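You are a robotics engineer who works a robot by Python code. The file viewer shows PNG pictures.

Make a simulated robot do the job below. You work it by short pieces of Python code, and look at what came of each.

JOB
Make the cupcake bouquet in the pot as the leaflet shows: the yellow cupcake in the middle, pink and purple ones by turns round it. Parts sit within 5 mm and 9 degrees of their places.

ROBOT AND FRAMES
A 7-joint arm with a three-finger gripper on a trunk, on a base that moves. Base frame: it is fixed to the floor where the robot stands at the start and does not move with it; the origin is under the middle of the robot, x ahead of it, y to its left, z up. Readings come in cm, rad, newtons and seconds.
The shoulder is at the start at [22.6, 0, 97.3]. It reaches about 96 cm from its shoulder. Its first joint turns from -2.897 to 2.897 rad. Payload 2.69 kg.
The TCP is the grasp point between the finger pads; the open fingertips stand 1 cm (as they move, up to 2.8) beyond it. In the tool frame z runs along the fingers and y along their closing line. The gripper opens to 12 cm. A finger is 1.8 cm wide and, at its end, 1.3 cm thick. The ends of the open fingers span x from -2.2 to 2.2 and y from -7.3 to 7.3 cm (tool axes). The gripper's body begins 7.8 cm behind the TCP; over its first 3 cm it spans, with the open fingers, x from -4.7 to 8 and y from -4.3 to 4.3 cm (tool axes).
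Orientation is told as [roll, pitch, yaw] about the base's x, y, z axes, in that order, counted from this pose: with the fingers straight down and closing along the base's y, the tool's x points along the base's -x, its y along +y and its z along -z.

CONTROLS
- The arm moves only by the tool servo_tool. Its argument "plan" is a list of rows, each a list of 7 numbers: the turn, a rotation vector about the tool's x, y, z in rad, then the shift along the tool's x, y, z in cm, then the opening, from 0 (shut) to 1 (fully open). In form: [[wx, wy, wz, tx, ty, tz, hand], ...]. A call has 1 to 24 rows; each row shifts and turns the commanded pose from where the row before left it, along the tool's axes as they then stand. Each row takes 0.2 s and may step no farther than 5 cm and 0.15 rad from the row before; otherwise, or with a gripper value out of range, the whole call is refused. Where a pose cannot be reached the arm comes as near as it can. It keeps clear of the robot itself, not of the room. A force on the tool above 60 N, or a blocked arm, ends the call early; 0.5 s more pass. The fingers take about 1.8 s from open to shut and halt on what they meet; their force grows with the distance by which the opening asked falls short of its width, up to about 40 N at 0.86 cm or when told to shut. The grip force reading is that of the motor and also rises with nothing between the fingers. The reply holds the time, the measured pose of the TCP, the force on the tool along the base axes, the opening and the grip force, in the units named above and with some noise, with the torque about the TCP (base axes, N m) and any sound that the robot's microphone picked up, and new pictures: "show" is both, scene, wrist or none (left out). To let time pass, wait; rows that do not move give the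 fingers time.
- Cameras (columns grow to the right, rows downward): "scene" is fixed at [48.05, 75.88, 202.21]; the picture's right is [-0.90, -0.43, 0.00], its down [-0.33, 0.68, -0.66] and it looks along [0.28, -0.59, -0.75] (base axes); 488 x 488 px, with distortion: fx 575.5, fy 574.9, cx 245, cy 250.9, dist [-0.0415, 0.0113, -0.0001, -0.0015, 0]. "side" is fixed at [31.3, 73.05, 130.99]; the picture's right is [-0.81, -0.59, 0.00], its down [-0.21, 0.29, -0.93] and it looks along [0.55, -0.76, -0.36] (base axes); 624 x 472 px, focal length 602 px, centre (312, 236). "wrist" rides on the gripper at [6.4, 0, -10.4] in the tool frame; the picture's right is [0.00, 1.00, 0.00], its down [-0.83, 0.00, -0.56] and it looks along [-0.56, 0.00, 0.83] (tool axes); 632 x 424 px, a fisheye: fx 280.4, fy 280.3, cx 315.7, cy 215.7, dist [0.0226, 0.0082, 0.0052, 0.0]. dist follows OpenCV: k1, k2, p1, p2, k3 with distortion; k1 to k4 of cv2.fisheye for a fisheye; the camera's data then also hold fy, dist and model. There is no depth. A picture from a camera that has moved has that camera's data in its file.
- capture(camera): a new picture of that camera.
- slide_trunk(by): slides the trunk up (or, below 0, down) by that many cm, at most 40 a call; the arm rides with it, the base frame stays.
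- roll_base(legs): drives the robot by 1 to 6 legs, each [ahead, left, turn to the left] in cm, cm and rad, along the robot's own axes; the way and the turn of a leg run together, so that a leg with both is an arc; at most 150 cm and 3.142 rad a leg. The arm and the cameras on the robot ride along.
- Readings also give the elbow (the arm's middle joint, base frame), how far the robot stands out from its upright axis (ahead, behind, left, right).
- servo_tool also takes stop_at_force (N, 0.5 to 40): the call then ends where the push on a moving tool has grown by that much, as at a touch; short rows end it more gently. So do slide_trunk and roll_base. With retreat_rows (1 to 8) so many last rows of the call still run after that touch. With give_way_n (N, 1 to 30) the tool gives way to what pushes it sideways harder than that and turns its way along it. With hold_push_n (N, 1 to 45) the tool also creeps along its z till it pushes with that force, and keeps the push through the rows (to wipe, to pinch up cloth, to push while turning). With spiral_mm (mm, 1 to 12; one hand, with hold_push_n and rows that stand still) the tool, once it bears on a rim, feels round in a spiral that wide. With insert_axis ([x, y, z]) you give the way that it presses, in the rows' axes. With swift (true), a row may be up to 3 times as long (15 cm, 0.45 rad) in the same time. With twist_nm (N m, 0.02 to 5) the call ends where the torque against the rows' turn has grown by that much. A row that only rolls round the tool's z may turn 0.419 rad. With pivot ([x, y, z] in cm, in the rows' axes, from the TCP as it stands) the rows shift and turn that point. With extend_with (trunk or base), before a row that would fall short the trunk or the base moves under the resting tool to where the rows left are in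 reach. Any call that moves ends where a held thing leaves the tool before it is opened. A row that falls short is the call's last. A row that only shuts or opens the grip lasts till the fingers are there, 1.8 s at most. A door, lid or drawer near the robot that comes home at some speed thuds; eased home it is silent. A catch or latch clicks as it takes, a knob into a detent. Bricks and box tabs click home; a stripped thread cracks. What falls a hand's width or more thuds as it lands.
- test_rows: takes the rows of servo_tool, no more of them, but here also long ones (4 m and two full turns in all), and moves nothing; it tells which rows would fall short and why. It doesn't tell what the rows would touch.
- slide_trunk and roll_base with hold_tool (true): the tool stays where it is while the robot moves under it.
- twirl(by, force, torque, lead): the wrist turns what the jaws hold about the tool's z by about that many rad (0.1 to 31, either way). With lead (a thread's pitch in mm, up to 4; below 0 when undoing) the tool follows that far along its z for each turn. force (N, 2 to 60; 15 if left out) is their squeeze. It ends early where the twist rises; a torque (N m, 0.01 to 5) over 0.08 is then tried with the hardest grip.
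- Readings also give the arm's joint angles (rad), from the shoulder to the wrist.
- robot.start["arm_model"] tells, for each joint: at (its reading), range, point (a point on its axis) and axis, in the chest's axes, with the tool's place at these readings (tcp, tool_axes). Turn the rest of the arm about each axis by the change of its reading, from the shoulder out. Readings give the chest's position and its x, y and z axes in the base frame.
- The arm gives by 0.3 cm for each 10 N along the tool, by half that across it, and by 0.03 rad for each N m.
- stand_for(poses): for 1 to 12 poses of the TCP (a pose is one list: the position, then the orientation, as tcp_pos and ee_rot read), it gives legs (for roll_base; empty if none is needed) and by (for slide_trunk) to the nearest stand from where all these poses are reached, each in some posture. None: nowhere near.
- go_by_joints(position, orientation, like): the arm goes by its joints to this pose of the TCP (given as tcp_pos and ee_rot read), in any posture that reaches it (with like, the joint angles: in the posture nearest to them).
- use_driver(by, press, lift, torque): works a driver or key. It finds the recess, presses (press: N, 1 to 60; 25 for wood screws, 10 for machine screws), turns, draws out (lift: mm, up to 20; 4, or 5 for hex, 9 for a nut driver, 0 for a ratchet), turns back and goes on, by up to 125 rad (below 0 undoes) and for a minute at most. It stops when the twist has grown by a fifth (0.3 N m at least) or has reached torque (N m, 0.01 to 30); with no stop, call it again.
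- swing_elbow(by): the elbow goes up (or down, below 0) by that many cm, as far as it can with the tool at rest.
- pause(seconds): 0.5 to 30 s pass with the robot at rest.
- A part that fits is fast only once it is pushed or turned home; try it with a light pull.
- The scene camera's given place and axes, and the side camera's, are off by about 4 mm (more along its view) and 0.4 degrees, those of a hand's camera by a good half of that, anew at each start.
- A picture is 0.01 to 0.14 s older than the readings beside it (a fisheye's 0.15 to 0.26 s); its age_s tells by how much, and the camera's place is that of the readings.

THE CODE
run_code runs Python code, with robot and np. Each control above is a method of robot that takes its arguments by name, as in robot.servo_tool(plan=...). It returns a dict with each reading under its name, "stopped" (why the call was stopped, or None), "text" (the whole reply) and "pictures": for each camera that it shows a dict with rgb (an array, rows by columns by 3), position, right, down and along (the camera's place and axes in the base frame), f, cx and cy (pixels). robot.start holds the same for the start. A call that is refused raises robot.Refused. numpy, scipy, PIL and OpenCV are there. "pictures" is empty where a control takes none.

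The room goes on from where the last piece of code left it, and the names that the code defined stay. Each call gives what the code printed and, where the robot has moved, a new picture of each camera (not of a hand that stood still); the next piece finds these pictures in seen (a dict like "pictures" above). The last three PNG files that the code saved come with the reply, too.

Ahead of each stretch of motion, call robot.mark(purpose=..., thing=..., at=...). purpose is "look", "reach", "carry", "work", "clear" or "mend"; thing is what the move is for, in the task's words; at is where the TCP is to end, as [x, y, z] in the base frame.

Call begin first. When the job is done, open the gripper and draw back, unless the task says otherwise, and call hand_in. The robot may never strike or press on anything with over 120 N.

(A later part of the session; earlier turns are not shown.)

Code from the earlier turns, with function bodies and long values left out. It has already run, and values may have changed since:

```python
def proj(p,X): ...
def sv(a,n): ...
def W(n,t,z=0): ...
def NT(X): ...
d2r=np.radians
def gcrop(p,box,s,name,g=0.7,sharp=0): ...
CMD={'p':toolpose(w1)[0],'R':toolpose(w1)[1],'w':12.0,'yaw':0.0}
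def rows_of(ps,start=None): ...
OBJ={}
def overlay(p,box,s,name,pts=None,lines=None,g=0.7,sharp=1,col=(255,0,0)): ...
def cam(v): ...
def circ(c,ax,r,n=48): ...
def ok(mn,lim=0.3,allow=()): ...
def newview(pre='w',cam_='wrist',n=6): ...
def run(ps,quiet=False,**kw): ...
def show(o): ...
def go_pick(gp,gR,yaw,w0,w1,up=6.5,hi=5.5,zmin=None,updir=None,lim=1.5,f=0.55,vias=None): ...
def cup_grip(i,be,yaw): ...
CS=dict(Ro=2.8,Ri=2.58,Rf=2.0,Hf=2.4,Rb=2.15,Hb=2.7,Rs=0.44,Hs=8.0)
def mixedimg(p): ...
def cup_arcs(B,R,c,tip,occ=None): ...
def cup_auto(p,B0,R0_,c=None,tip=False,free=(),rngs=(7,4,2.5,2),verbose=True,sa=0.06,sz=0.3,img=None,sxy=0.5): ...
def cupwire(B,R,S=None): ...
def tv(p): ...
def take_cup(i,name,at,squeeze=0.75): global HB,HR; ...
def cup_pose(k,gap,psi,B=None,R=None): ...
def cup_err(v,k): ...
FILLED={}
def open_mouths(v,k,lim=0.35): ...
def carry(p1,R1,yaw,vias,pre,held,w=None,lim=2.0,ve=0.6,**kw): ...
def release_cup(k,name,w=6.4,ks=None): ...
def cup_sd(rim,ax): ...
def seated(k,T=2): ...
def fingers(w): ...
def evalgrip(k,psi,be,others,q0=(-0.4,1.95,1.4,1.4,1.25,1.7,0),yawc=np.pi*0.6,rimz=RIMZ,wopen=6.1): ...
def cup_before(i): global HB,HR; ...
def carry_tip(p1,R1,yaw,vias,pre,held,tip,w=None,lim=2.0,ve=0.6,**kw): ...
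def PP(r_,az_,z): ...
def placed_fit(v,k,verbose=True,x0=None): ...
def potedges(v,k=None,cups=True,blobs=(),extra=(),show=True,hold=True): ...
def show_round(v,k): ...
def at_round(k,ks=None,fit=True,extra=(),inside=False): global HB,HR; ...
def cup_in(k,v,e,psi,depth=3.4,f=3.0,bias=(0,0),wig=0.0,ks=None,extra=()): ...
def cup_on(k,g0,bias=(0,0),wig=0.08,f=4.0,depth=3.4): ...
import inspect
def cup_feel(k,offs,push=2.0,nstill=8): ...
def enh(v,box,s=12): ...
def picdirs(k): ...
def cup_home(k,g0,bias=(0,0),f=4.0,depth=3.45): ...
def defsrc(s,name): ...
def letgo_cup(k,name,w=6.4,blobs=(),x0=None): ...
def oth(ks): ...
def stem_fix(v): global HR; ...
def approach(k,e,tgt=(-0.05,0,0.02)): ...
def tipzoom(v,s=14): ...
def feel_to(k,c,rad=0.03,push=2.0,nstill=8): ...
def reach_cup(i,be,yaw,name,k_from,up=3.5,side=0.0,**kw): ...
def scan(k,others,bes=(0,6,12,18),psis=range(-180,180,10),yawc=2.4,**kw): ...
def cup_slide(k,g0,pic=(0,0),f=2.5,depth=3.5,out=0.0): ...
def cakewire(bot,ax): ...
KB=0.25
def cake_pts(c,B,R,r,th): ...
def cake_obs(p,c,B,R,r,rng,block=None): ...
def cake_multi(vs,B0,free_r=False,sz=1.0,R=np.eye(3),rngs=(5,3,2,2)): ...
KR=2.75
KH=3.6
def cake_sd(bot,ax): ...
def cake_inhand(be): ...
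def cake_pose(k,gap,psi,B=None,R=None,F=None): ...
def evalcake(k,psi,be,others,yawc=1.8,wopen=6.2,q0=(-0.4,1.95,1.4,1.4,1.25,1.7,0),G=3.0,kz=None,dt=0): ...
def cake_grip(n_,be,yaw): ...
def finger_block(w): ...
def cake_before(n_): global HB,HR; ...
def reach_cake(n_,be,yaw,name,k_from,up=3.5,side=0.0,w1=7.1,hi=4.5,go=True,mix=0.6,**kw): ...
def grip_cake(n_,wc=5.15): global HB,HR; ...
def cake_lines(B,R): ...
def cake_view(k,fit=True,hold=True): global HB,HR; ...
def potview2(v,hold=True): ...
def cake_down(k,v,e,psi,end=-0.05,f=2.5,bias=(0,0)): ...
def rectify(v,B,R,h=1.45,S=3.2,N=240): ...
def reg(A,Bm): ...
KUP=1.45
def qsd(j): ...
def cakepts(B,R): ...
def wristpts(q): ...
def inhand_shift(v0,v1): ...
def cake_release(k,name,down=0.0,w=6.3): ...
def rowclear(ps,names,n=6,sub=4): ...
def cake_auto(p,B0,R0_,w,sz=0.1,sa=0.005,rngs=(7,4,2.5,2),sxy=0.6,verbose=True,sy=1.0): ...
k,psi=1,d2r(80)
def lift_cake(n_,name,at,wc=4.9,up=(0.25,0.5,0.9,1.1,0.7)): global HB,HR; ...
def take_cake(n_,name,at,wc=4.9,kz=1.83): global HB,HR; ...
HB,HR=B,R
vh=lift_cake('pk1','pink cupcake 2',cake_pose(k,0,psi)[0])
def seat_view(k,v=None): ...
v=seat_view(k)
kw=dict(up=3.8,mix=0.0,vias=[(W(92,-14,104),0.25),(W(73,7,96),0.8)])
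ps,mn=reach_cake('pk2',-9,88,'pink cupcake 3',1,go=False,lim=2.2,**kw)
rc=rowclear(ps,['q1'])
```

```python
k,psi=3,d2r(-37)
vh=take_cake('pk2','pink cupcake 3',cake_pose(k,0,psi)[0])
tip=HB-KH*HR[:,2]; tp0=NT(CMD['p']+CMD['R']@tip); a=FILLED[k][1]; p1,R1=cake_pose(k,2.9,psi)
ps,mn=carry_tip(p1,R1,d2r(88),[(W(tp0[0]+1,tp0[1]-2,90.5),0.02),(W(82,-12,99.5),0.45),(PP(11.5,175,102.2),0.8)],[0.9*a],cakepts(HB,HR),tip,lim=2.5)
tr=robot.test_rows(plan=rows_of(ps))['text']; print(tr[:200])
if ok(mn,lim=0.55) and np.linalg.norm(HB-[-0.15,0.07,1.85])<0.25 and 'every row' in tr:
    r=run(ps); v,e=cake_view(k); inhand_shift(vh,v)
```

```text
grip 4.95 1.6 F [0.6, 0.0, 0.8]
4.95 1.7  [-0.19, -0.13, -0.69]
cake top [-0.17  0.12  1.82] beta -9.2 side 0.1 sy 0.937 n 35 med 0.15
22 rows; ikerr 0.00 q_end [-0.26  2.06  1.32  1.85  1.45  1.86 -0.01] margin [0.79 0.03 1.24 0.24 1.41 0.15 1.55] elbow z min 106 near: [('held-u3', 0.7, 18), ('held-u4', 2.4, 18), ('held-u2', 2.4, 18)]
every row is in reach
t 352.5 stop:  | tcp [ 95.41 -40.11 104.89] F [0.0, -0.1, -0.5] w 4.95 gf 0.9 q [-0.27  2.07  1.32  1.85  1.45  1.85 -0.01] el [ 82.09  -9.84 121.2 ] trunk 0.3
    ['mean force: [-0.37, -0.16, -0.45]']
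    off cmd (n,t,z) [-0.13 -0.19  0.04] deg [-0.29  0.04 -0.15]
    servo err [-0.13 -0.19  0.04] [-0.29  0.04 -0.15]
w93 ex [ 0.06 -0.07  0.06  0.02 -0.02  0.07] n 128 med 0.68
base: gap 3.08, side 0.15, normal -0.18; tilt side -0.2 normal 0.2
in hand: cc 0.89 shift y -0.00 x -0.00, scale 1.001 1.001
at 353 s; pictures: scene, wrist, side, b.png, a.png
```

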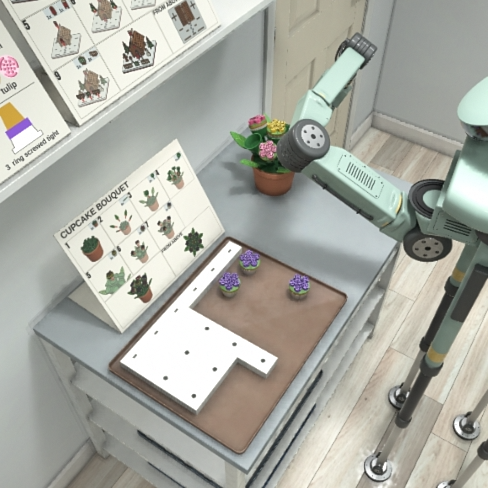

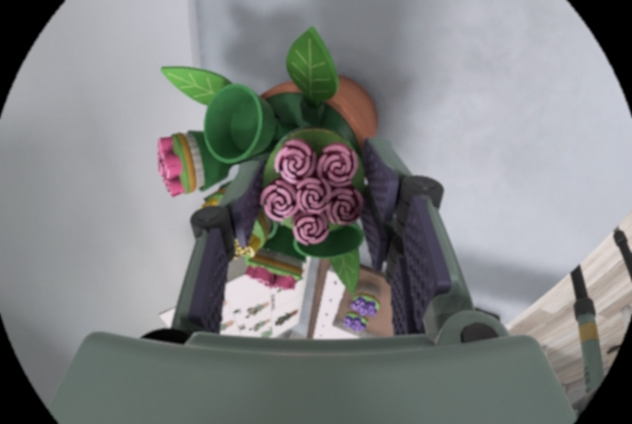

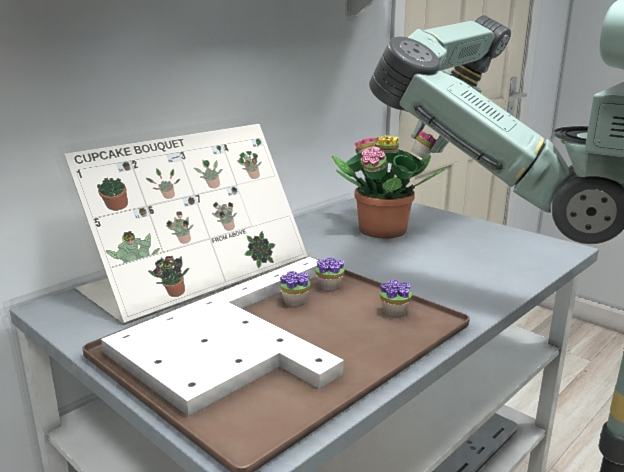

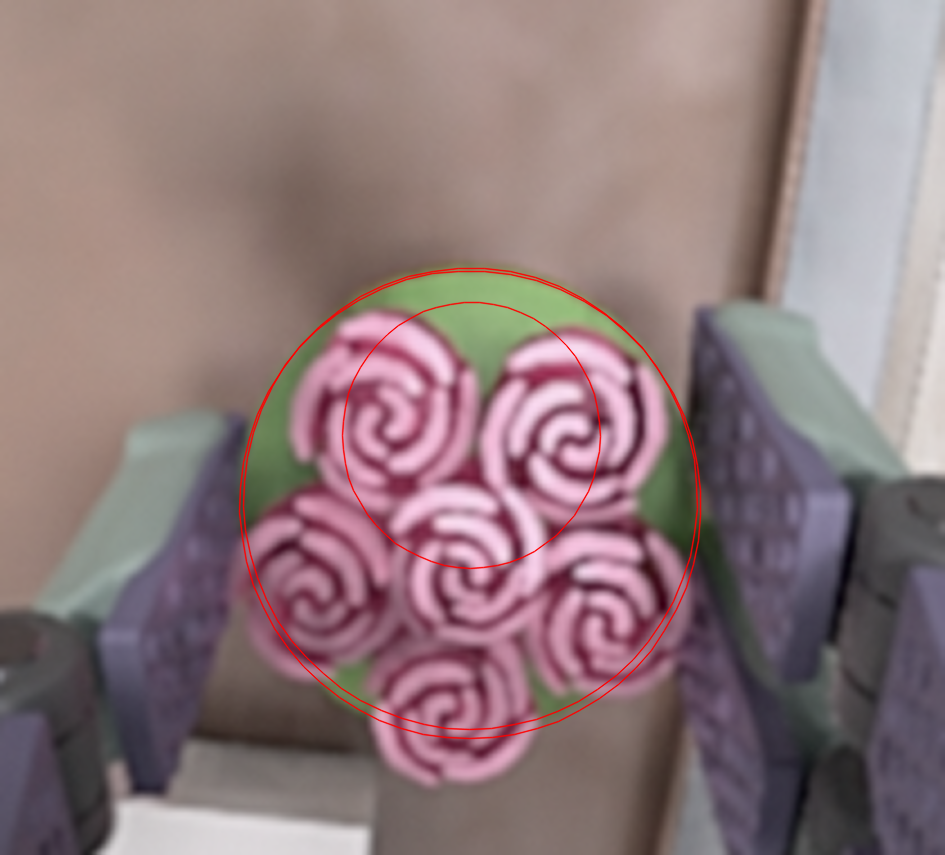

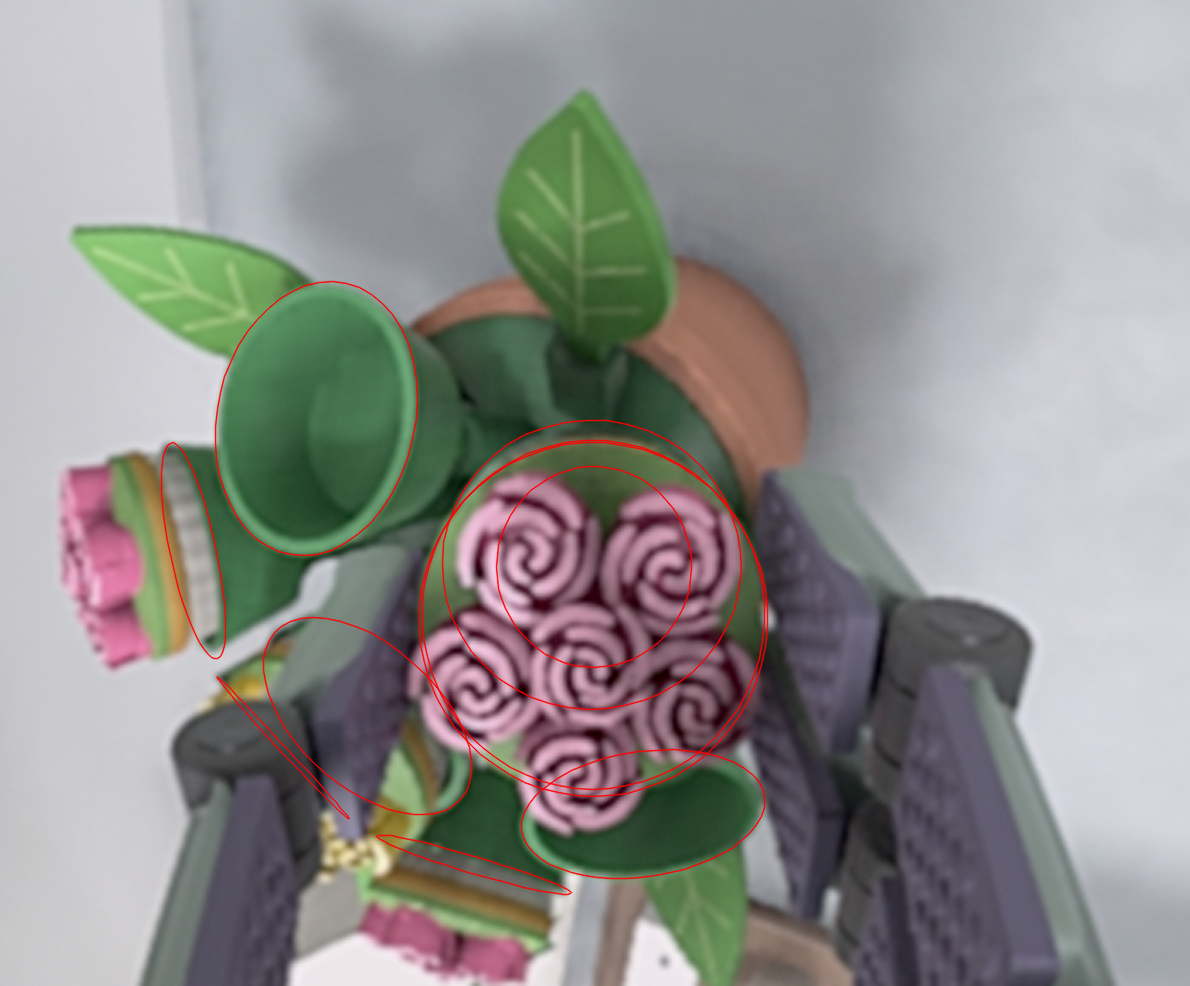

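```python
v,e=cake_down(k,v,e,psi,end=-0.15,f=2.0); inhand_shift(vh,v)
vd=newview('d','side',8); u0=proj(cam(vd),FILLED[None][0])[0].astype(int)
ls=[circ(FILLED[3][0],FILLED[3][1],CS['Ro']),circ(FILLED[3][0]+KUP*FILLED[3][1],FILLED[3][1],KR)]
sv(overlay(cam(vd),(u0[0]-45,u0[1]-35,u0[0]+65,u0[1]+40),8,None,lines=ls,sharp=1,g=0.7),'b.png')
```

```text
t 355.0 stop: stopped in row 10: the force on the tool changed by as much  | tcp [ 96.54 -38.79 102.44] F [0.6, 0.5, -0.2] w 4.95 gf 1.2 q [-0.3   2.04  1.35  1.89  1.49  1.82 -0.  ] el [ 82.36  -8.62 119.71] trunk 0.3
    off cmd (n,t,z) [0.1  0.1  0.05] deg [ 0.41 -0.18 -0.09]
4.95 1.2 [0.6, 0.5, -0.2]
w94 ex [ 0.15 -0.03 -0.03  0.03 -0.03 -0.02] n 142 med 0.59
base: gap -0.00, side 0.04, normal 0.11; tilt side 0.1 normal -0.4
in hand: cc 0.87 shift y -0.03 x -0.08, scale 1.015 1.006
at 356 s; pictures: scene, wrist, side, a.png, b.png
```

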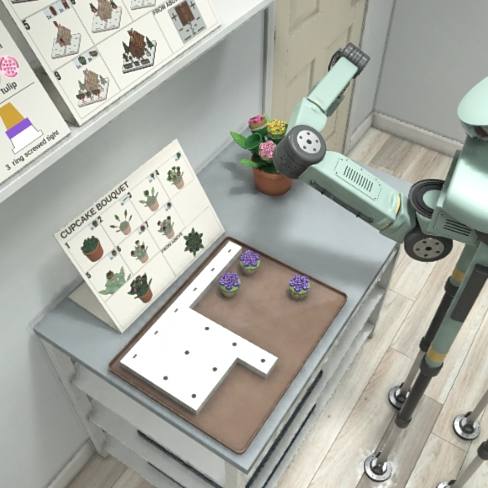

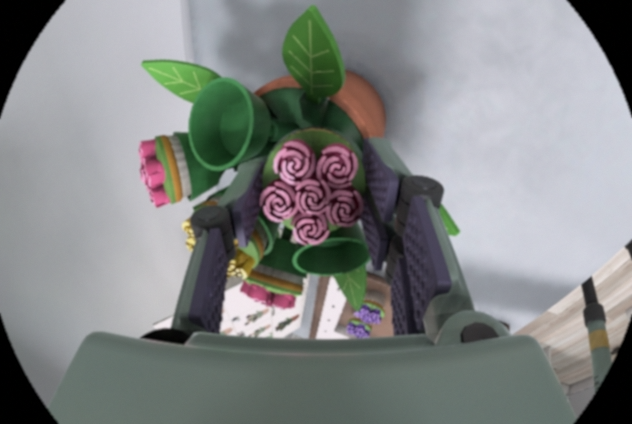

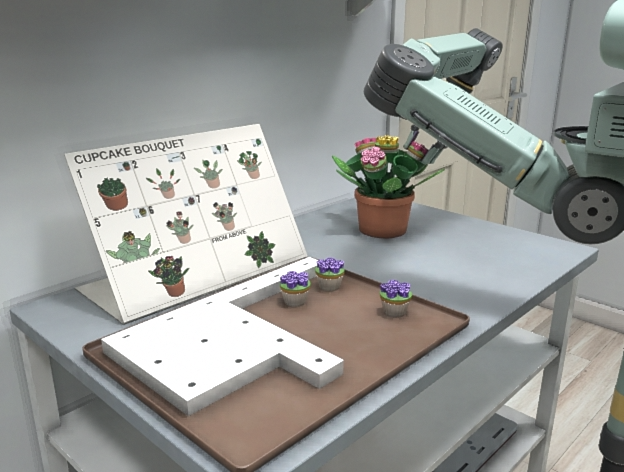

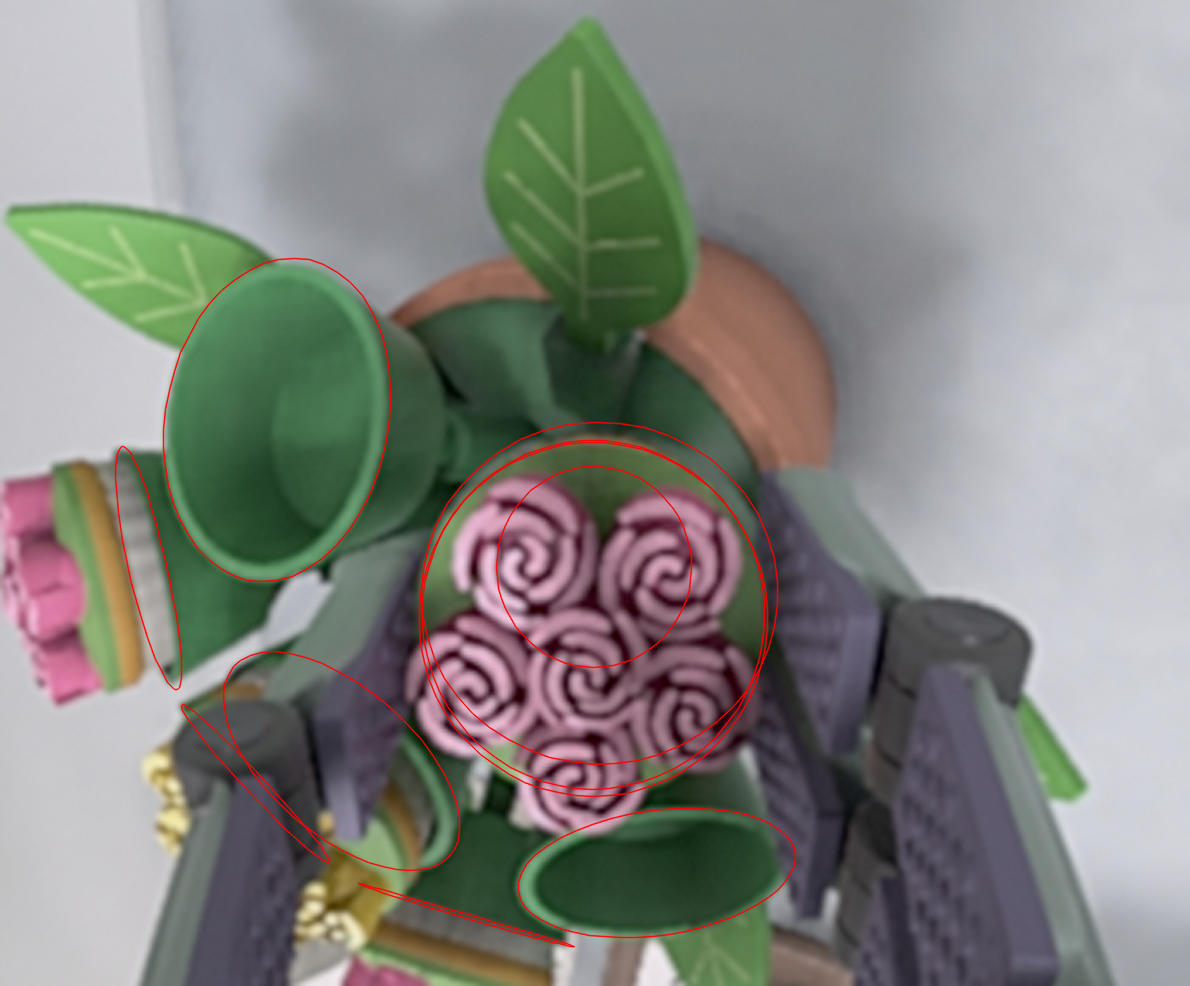

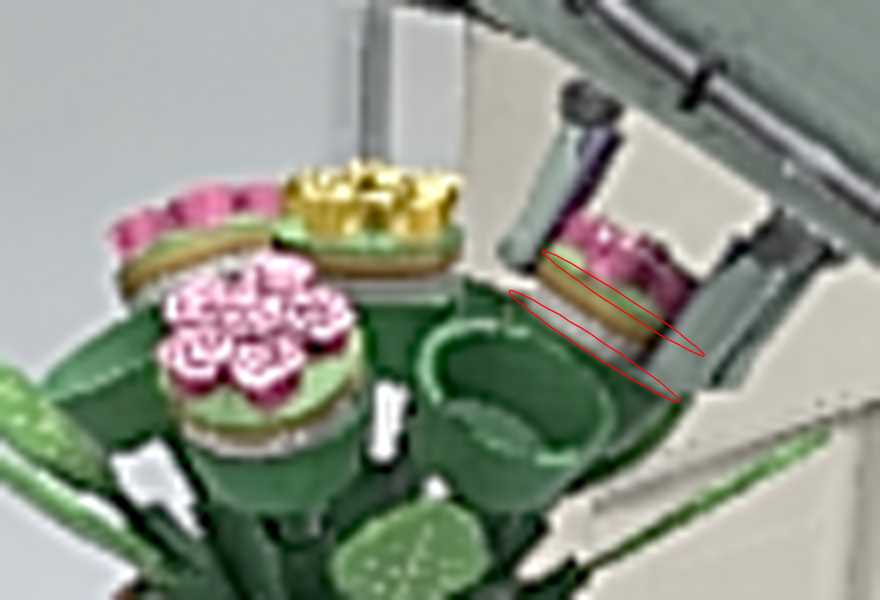

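```python
v=cake_release(k,'pink cupcake 3',w=6.3)
vd=newview('d','side',8); sv(overlay(cam(vd),(u0[0]-45,u0[1]-35,u0[0]+65,u0[1]+40),8,None,lines=ls,sharp=1,g=0.7),'b.png')
for k_,p_,b_ in((0,30,12),(0,30,16),(0,27,14),(0,180,-15),(2,30,0),(2,28,5),(4,-30,-24),(4,-28,-22),(4,-32,-26)): print(k_,evalcake(k_,d2r(p_),d2r(b_),[None,5,1,3],G=3.8))
```

```text
6.29 0.2 [0.3, 0.4, 0.3]
w96 ex [ 0.11 -0.03 -0.    0.02  0.    0.03] n 136 med 0.66
in hand: cc 0.89 shift y 0.17 x -0.07, scale 1.084 1.002
0 {'psi': 30, 'be': 12, 'cl': 0.97, 'by': 'q5', 'own': 0.36, 'room': 5.6, 'ik0': 0.0, 'ik': 0.0, 'yaw': -19, 'tilt': 27, 'q': array([-0.49,  1.82,  1.27,  1.12,  1.  ,  1.81,  2.64])}
0 {'psi': 30, 'be': 16, 'cl': 0.96, 'by': 'q5', 'own': 0.27, 'room': 5.7, 'ik0': 0.0, 'ik': 0.0, 'yaw': -18, 'tilt': 26, 'q': array([-0.54,  1.8 ,  1.24,  1.21,  1.03,  1.74,  2.61])}
0 {'psi': 27, 'be': 14, 'cl': 1.02, 'by': 'qNone', 'own': 0.32, 'room': 5.8, 'ik0': 0.0, 'ik': 0.0, 'yaw': -21, 'tilt': 27, 'q': array([-0.52,  1.8 ,  1.24,  1.16,  1.01,  1.78,  2.68])}
0 {'psi': 180, 'be': -15, 'cl': 0.65, 'by': 'qNone', 'own': 0.29, 'room': 5.1, 'ik0': 0.0, 'ik': 0.0, 'yaw': 132, 'tilt': 34, 'q': array([-0.53,  1.78,  1.25,  1.11,  0.93,  1.76,  0.03])}
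2 {'psi': 30, 'be': 0, 'cl': 0.89, 'by': 'q1', 'own': 0.6, 'room': 19.6, 'ik0': 0.0, 'ik': 0.0, 'yaw': 98, 'tilt': 31, 'q': array([-0.86,  1.97,  1.02,  2.25,  1.42,  1.48, -0.11])}
2 {'psi': 28, 'be': 5, 'cl': 0.97, 'by': 'q1', 'own': 0.52, 'room': 19.0, 'ik0': 0.0, 'ik': 0.0, 'yaw': 97, 'tilt': 29, 'q': array([-0.8 ,  2.  ,  1.05,  2.22,  1.41,  1.56, -0.1 ])}
4 {'psi': -30, 'be': -24, 'cl': 0.93, 'by': 'q5', 'own': 0.11, 'room': 6.5, 'ik0': 0.0, 'ik': 0.0, 'yaw': 152, 'tilt': 27, 'q': array([ 0.05,  2.11,  1.64,  1.29,  1.44,  1.92, -0.77])}
4 {'psi': -28, 'be': -22, 'cl': 1.03, 'by': 'q5', 'own': 0.14, 'room': 6.4, 'ik0': 0.0, 'ik': 0.0, 'yaw': 155, 'tilt': 28, 'q': array([ 0.08,  2.12,  1.67,  1.24,  1.43,  1.94, -0.78])}
4 {'psi': -32, 'be': -26, 'cl': 0.85, 'by': 'q5', 'own': 0.08, 'room': 6.7, 'ik0': 0.0, 'ik': 0.0, 'yaw': 150, 'tilt': 27, 'q': array([ 0.02,  2.11,  1.61,  1.33,  1.46,  1.89, -0.75])}
at 357 s; pictures: scene, wrist, side, a.png, b.png
```

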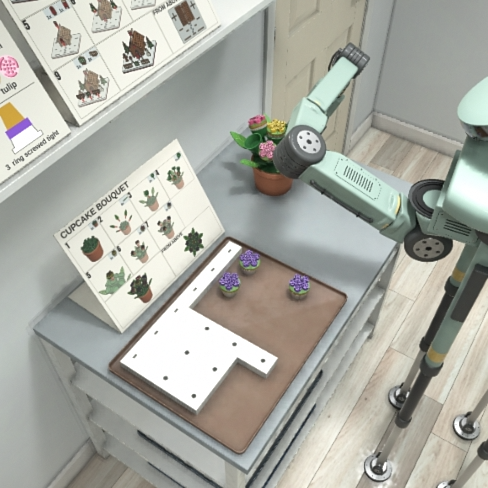

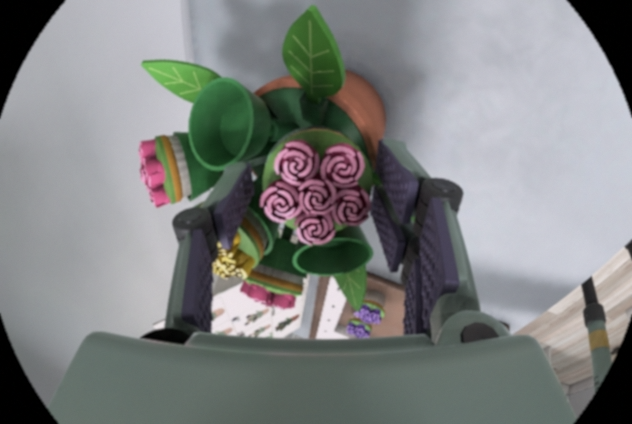

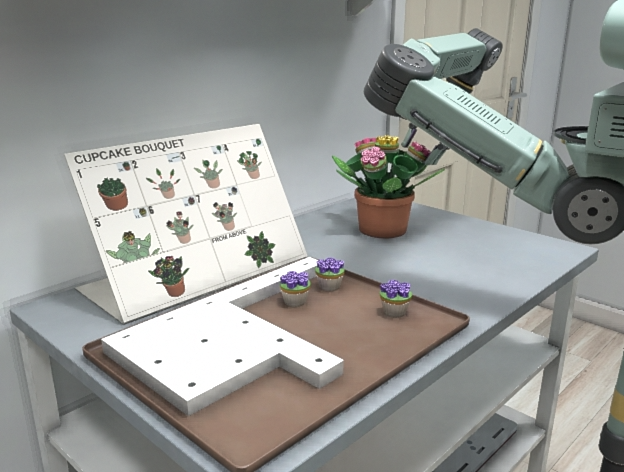

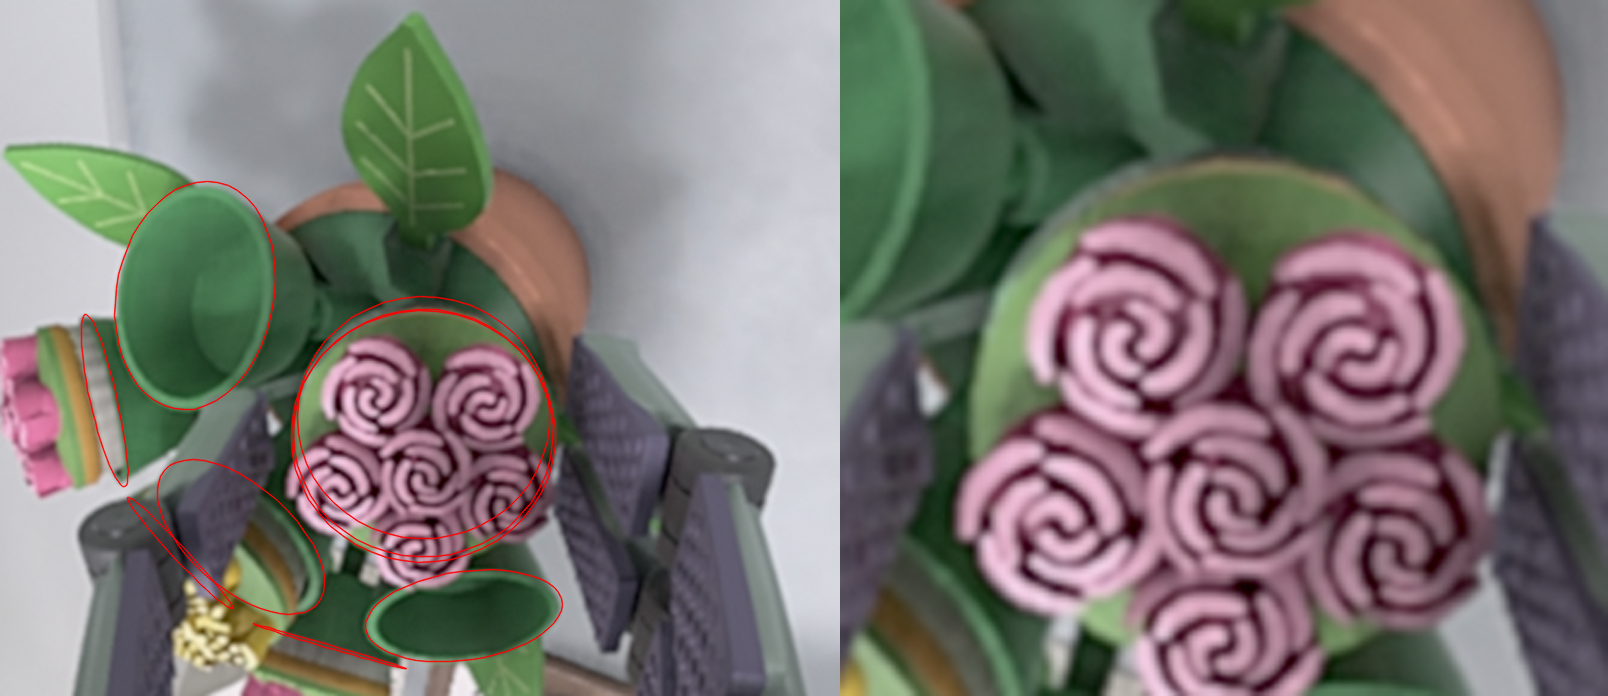

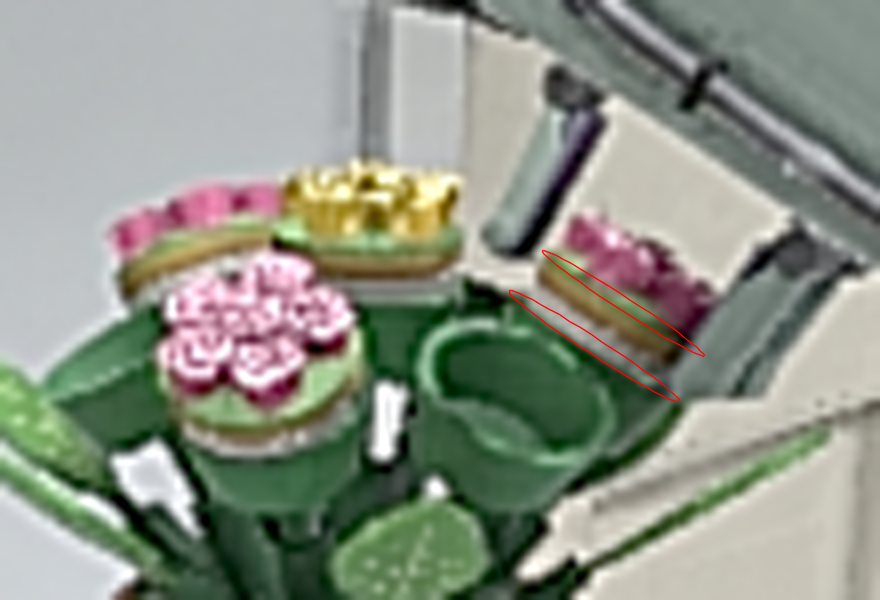

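```python
kw=dict(up=3.8,mix=0.3,vias=[(W(89.5,-30,106),0.15),(W(88,-6,99.5),0.7)])
for yaw_ in(150,160,170):
    ps,mn=reach_cake('pur2',-23,yaw_,'purple cupcake 1',3,go=False,lim=2.2,**kw); rc=rowclear(ps,['q3']); print(rc); print(robot.test_rows(plan=rows_of(ps))['text'][:200])
```

```text
21 rows; ikerr 0.00 q_end [-1.68  1.39  1.29  2.07  1.54  1.5   0.16] margin [1.19 0.09 1.23 0.23 1.31 0.13 2.81] elbow z min 97 near: [('fing-q3', 0.3, 0), ('fing-pur2', 0.6, 17), ('fing-pur1', 0.9, 17), ('fing-u3', 1.0, 0), ('fing-qNone', 1.3, 0), ('fing-u4', 1.5, 0), ('fing-uNone', 1.7, 0), ('fing-f3', 1.8, 0), ('fing-foam', 2.0, 17), ('fing-table', 2.2, 17)]
[0.37, 0.58, 1.43, 2.01, 5.36, 9.0]
every row is in reach
21 rows; ikerr 0.00 q_end [-1.69  1.41  1.31  2.12  1.6   1.48 -0.05] margin [1.17 0.09 1.23 0.21 1.25 0.13 2.74] elbow z min 98 near: [('fing-q3', 0.3, 0), ('fing-pur2', 0.6, 17), ('fing-pur1', 0.9, 17), ('fing-u3', 1.0, 0), ('fing-qNone', 1.3, 0), ('fing-u4', 1.5, 0), ('fing-uNone', 1.7, 0), ('fing-f3', 1.8, 0), ('fing-table', 2.2, 17)]
[0.37, 0.57, 1.43, 2.03, 5.42, 9.0]
every row is in reach
21 rows; ikerr 0.00 q_end [-1.69  1.43  1.32  2.16  1.66  1.46 -0.27] margin [1.17 0.09 1.23 0.2  1.2  0.13 2.63] elbow z min 99 near: [('fing-q3', 0.4, 0), ('fing-pur2', 0.6, 17), ('fing-u3', 1.0, 0), ('fing-pur1', 1.0, 17), ('fing-qNone', 1.3, 0), ('fing-u4', 1.5, 0), ('fing-uNone', 1.7, 0), ('fing-f3', 1.8, 0), ('fing-table', 2.2, 17)]
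[0.37, 0.58, 1.44, 2.13, 5.68, 9.0]
every row is in reach
at 357 s; pictures: scene, wrist, side
```

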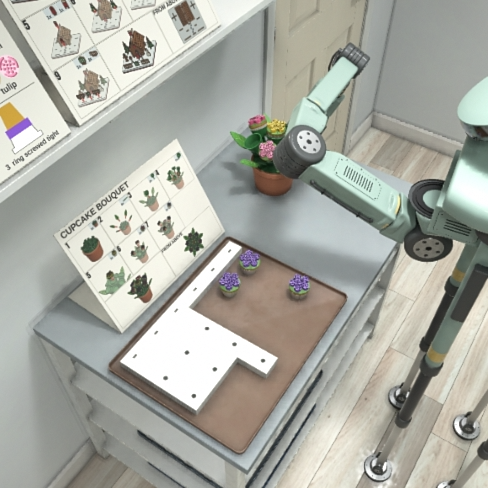

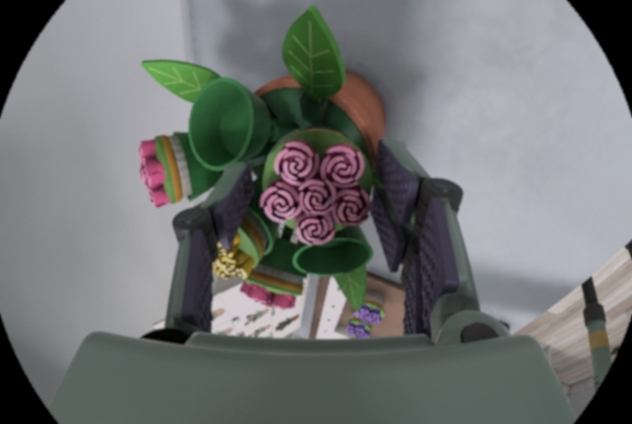

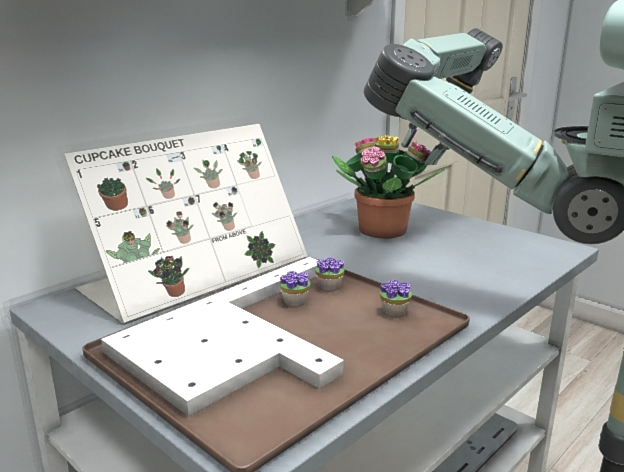

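```python
print(reach_cake('pur2',-23,156,'purple cupcake 1',3,w1=7.0,**kw))
```

```text
21 rows; ikerr 0.00 q_end [-1.68  1.4   1.3   2.1   1.58  1.49  0.03] margin [1.18 0.09 1.23 0.22 1.28 0.13 2.77] elbow z min 98 near: [('fing-q3', 0.3, 0), ('fing-pur2', 0.6, 17), ('fing-pur1', 0.9, 17), ('fing-u3', 1.0, 0), ('fing-qNone', 1.3, 0), ('fing-u4', 1.5, 0)]
t 361.2 stop:  | tcp [89.23  9.2  87.89] F [-0.3, 0.3, -0.1] w 6.95 gf 0.0 q [-1.66  1.32  1.24  2.1   1.62  1.57  0.04] el [47.4  16.42 95.73] trunk 0.3
    ['mean force: [-0.15, 0.35, -0.34]']
    off cmd (n,t,z) [0.18 0.1  0.21] deg [ 0.27  0.01 -0.46]
    servo err [0.18 0.1  0.21] [ 0.27  0.01 -0.46]
cake top [-0.2   0.3   2.06] beta -22.9 side -0.3 sy 1.000 n 37 med 0.22
   expected [-0.4   0.23  1.98] w98
True
at 361 s; pictures: scene, wrist, side, a.png
```

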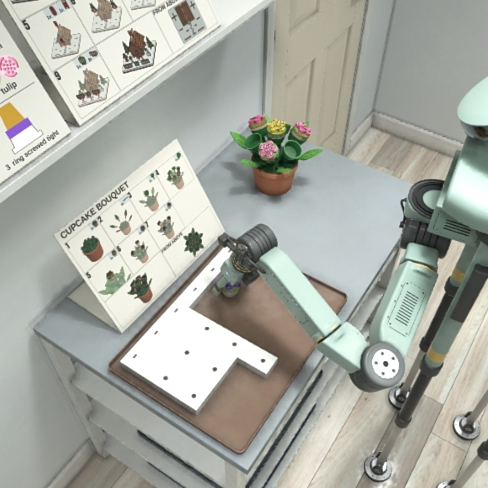

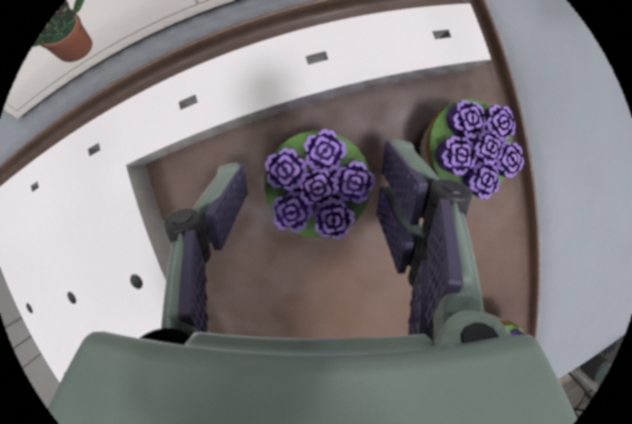

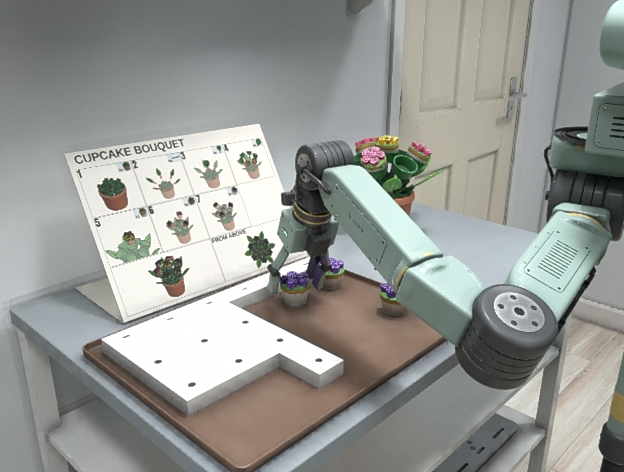

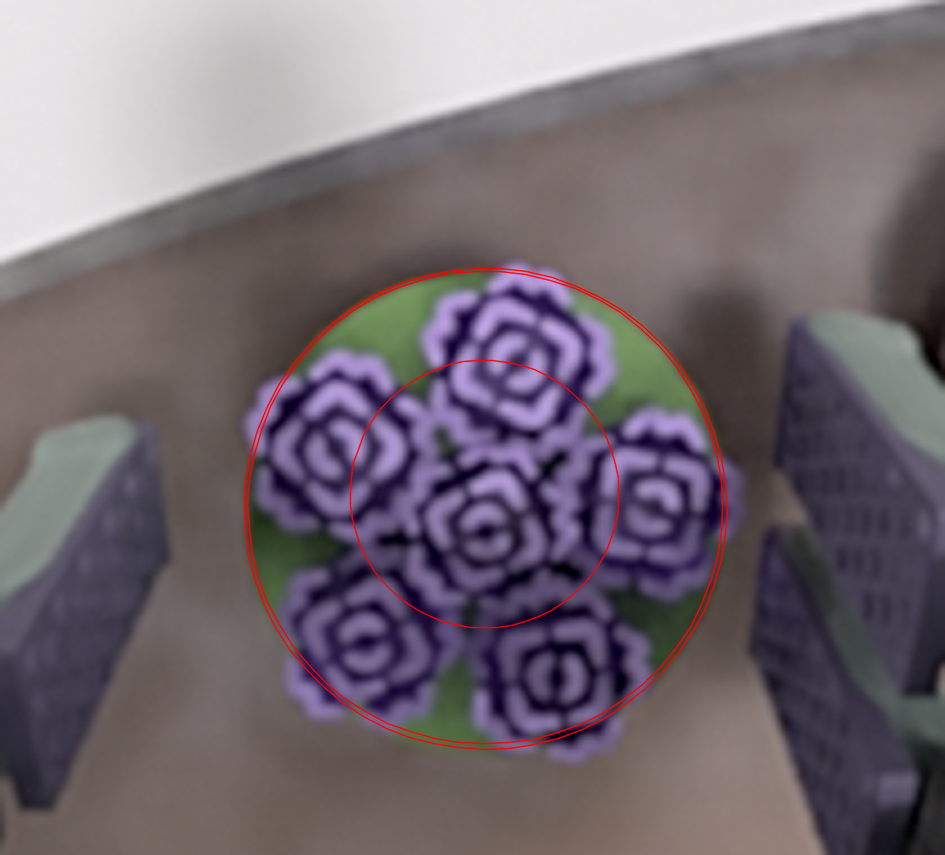

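```python
k,psi=4,d2r(-29)
vh=take_cake('pur2','purple cupcake 1',cake_pose(k,0,psi)[0])
tip=HB-KH*HR[:,2]; tp0=NT(CMD['p']+CMD['R']@tip); a=FILLED[k][1]; p1,R1=cake_pose(k,2.9,psi); print(NT(p1+R1@tip),NT(p1))
for vs in([(PP(15,170,102),0.45),(PP(13.5,225,102),0.7),(PP(10.5,268,101.5),0.92)],[(PP(14,165,102.5),0.4),(PP(13,220,102.5),0.6),(PP(10.5,265,101.8),0.85)]):
    ps,mn=carry_tip(p1,R1,d2r(154),[(W(tp0[0]-0.6,tp0[1]-1.2,91),0.02),(W(87,-10,99.5),0.2)]+vs,[0.8*a],cakepts(HB,HR),tip,lim=2.5)
    print(robot.test_rows(plan=rows_of(ps))['text'][:400])
```

```text
grip 4.91 2.4 F [0.5, -1.1, 0.8]
4.91 1.4  [-0.04, 0.52, 0.06]
w
cake top [-0.09  0.1   1.82] beta -22.9 side -0.3 sy 0.929 n 17 med 0.06
[104.32 -39.86 100.28] [104.51 -42.33 105.03]
24 rows; ikerr 0.00 q_end [ 0.05  2.09  1.63  1.3   1.46  1.95 -0.8 ] margin [1.23 0.03 0.94 0.27 1.34 0.04 1.78] elbow z min 99 near: [('held-u4', 0.7, 20), ('held-q3', 1.2, 16), ('held-f4', 2.1, 16), ('held-u3', 2.4, 20), ('held-u5', 2.4, 20)]
every row is in reach
24 rows; ikerr 0.00 q_end [ 0.05  2.09  1.63  1.3   1.46  1.95 -0.8 ] margin [1.23 0.03 0.94 0.28 1.34 0.04 1.81] elbow z min 99 near: [('held-u4', 0.7, 20), ('held-q3', 1.2, 16), ('held-u3', 2.4, 20), ('held-u5', 2.4, 20)]
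every row is in reach
at 365 s; pictures: scene, wrist, side, b.png
```

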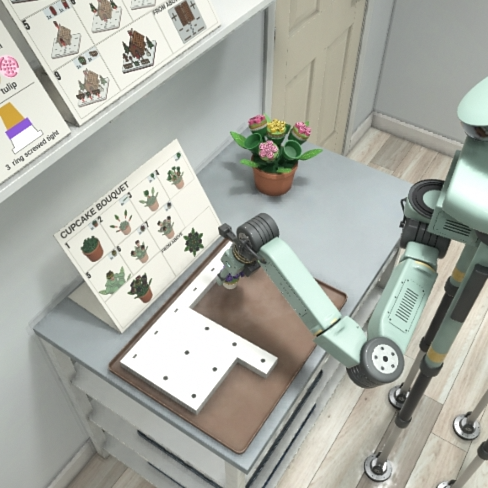

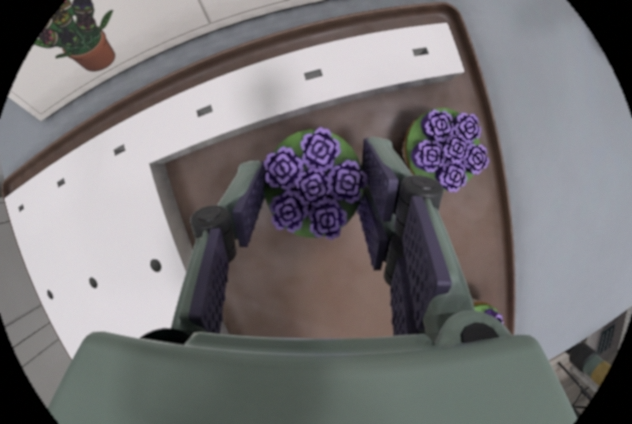

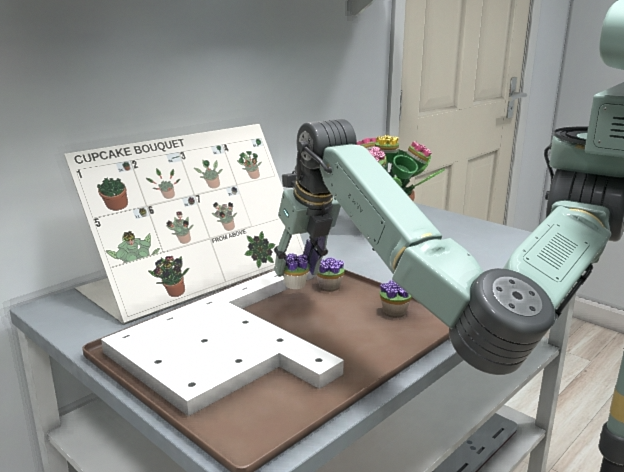

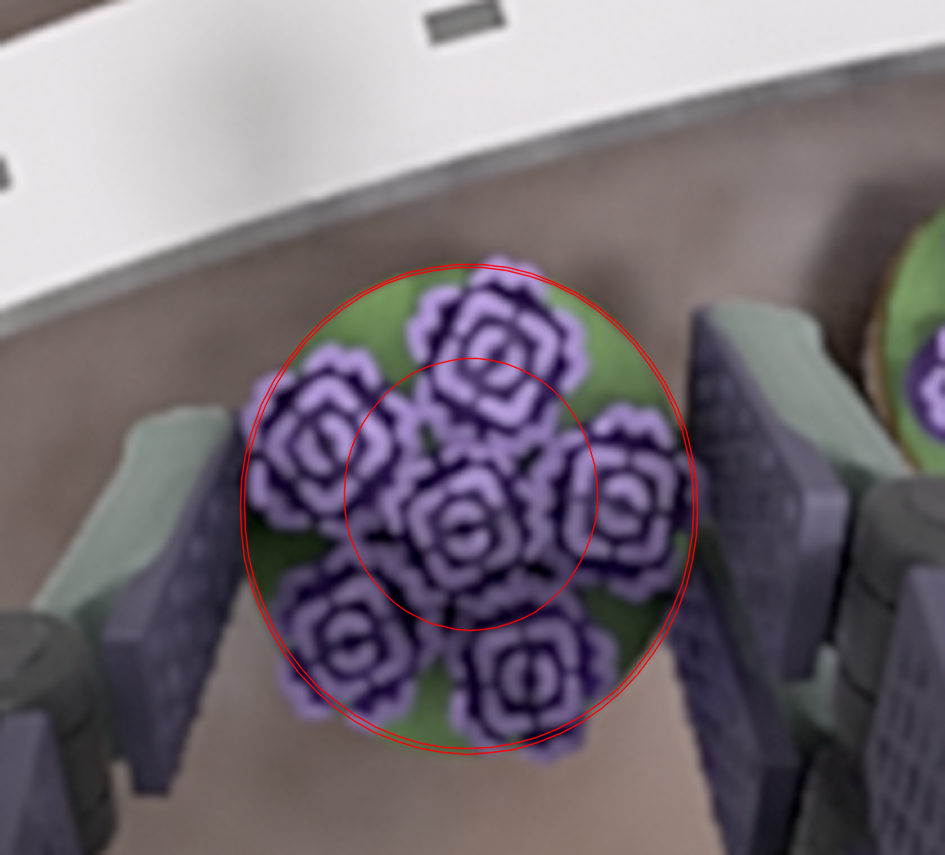

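```python
vs=[(PP(14,165,103),0.4),(PP(13.5,222,103.2),0.6),(PP(11,268,102.5),0.85)]
ps,mn=carry_tip(p1,R1,d2r(154),[(W(tp0[0]-0.6,tp0[1]-1.2,91),0.02),(W(87,-10,99.5),0.2)]+vs,[0.8*a],cakepts(HB,HR),tip,lim=2.5)
tr=robot.test_rows(plan=rows_of(ps))['text']; print(tr[:200])
if ok(mn,lim=0.55) and mn[('held','q3')][0]>1.7 and 'every row' in tr:
    r=run(ps); v,e=cake_view(k); inhand_shift(vh,v)
```

```text
24 rows; ikerr 0.00 q_end [ 0.05  2.09  1.62  1.3   1.46  1.95 -0.8 ] margin [1.23 0.03 0.94 0.28 1.34 0.03 1.81] elbow z min 99 near: [('held-u4', 0.7, 20), ('held-q3', 2.1, 16), ('held-u3', 2.4, 20), ('held-u5', 2.4, 20)]
every row is in reach
t 369.5 stop:  | tcp [104.45 -42.27 105.09] F [-0.1, 0.8, -0.8] w 4.91 gf 1.5 q [ 0.04  2.07  1.6   1.3   1.49  1.96 -0.8 ] el [ 83.75 -19.05 120.6 ] trunk 0.3
    ['mean force: [0.03, 0.05, -0.82]']
    off cmd (n,t,z) [ 0.08  0.03 -0.01] deg [-0.01 -0.24 -0.06]
    servo err [ 0.08  0.03 -0.01] [-0.01 -0.24 -0.06]
w100 ex [-0.05 -0.06  0.01 -0.05  0.06 -0.04] n 65 med 0.65
base: gap 2.93, side 0.11, normal 0.06; tilt side -0.3 normal 0.2
in hand: cc 0.91 shift y 0.00 x 0.01, scale 0.998 1.000
at 370 s; pictures: scene, wrist, side, a.png
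```

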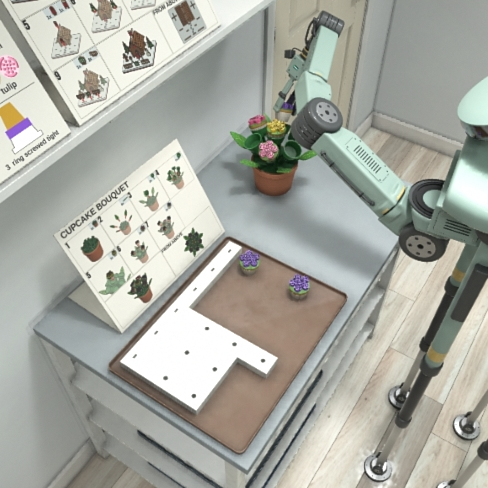

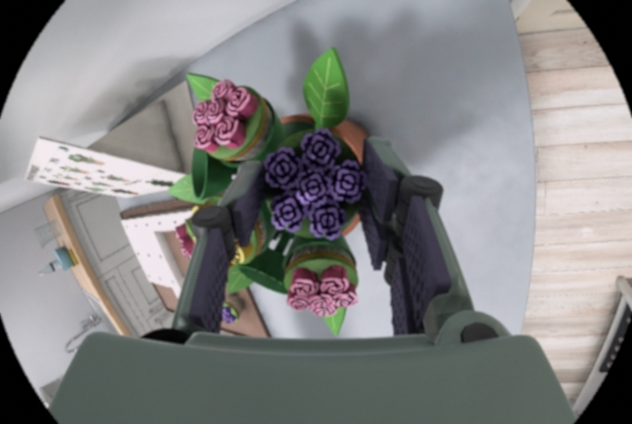

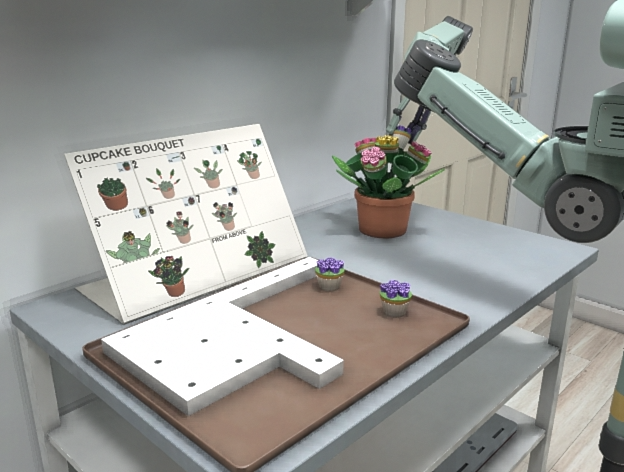

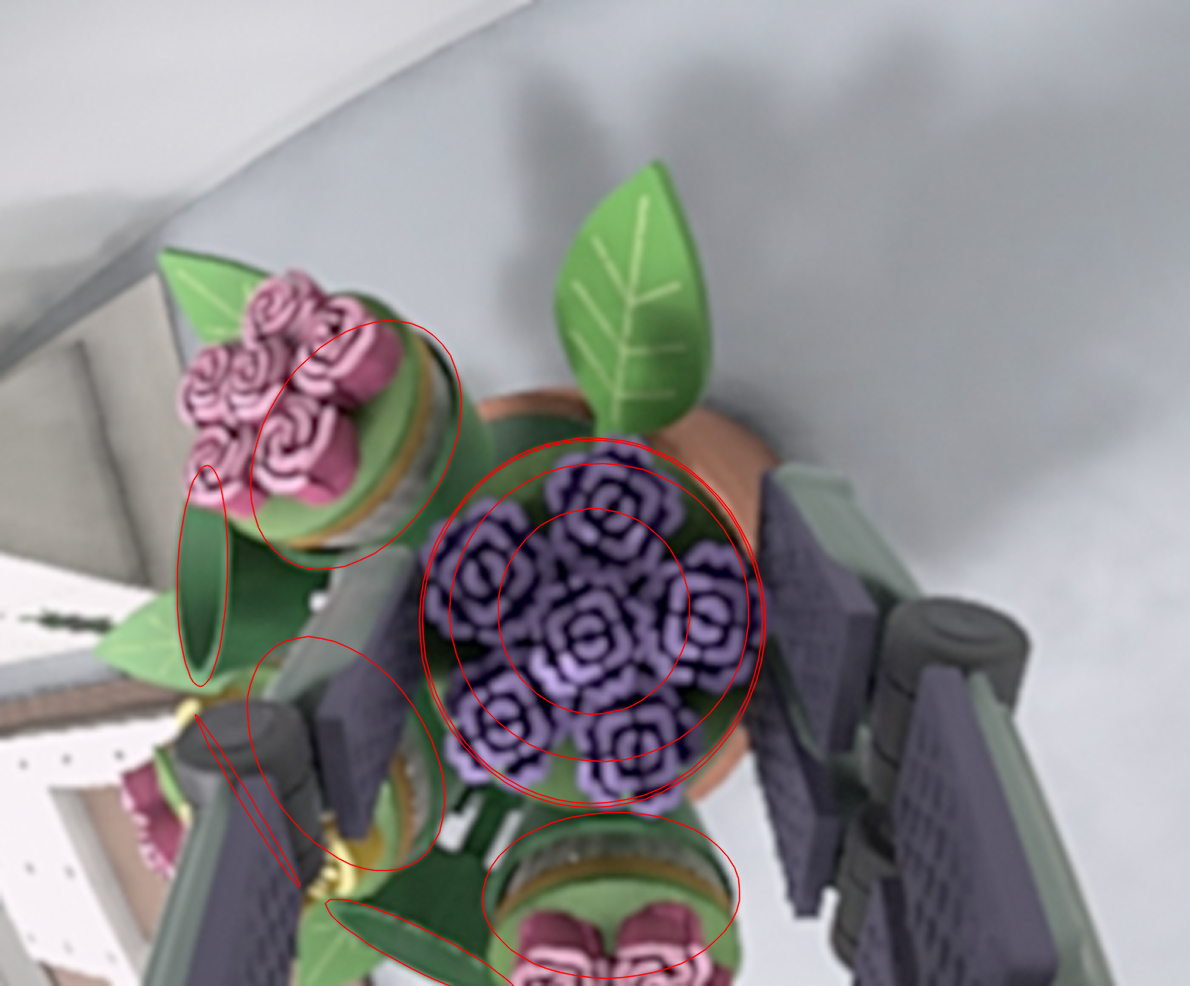

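```python
v,e=cake_down(k,v,e,psi,end=-0.15,f=2.0,bias=(0,-0.03)); inhand_shift(vh,v)
```

```text
4.91 1.2  [-0.25, -0.02, -0.12]
w101 ex [ 0.03 -0.01  0.22 -0.03  0.14 -0.06] n 83 med 0.69
base: gap -0.08, side -0.12, normal -0.10; tilt side 0.3 normal -0.2
in hand: cc 0.91 shift y -0.00 x -0.00, scale 0.999 1.001
at 372 s; pictures: scene, wrist, side, a.png
```

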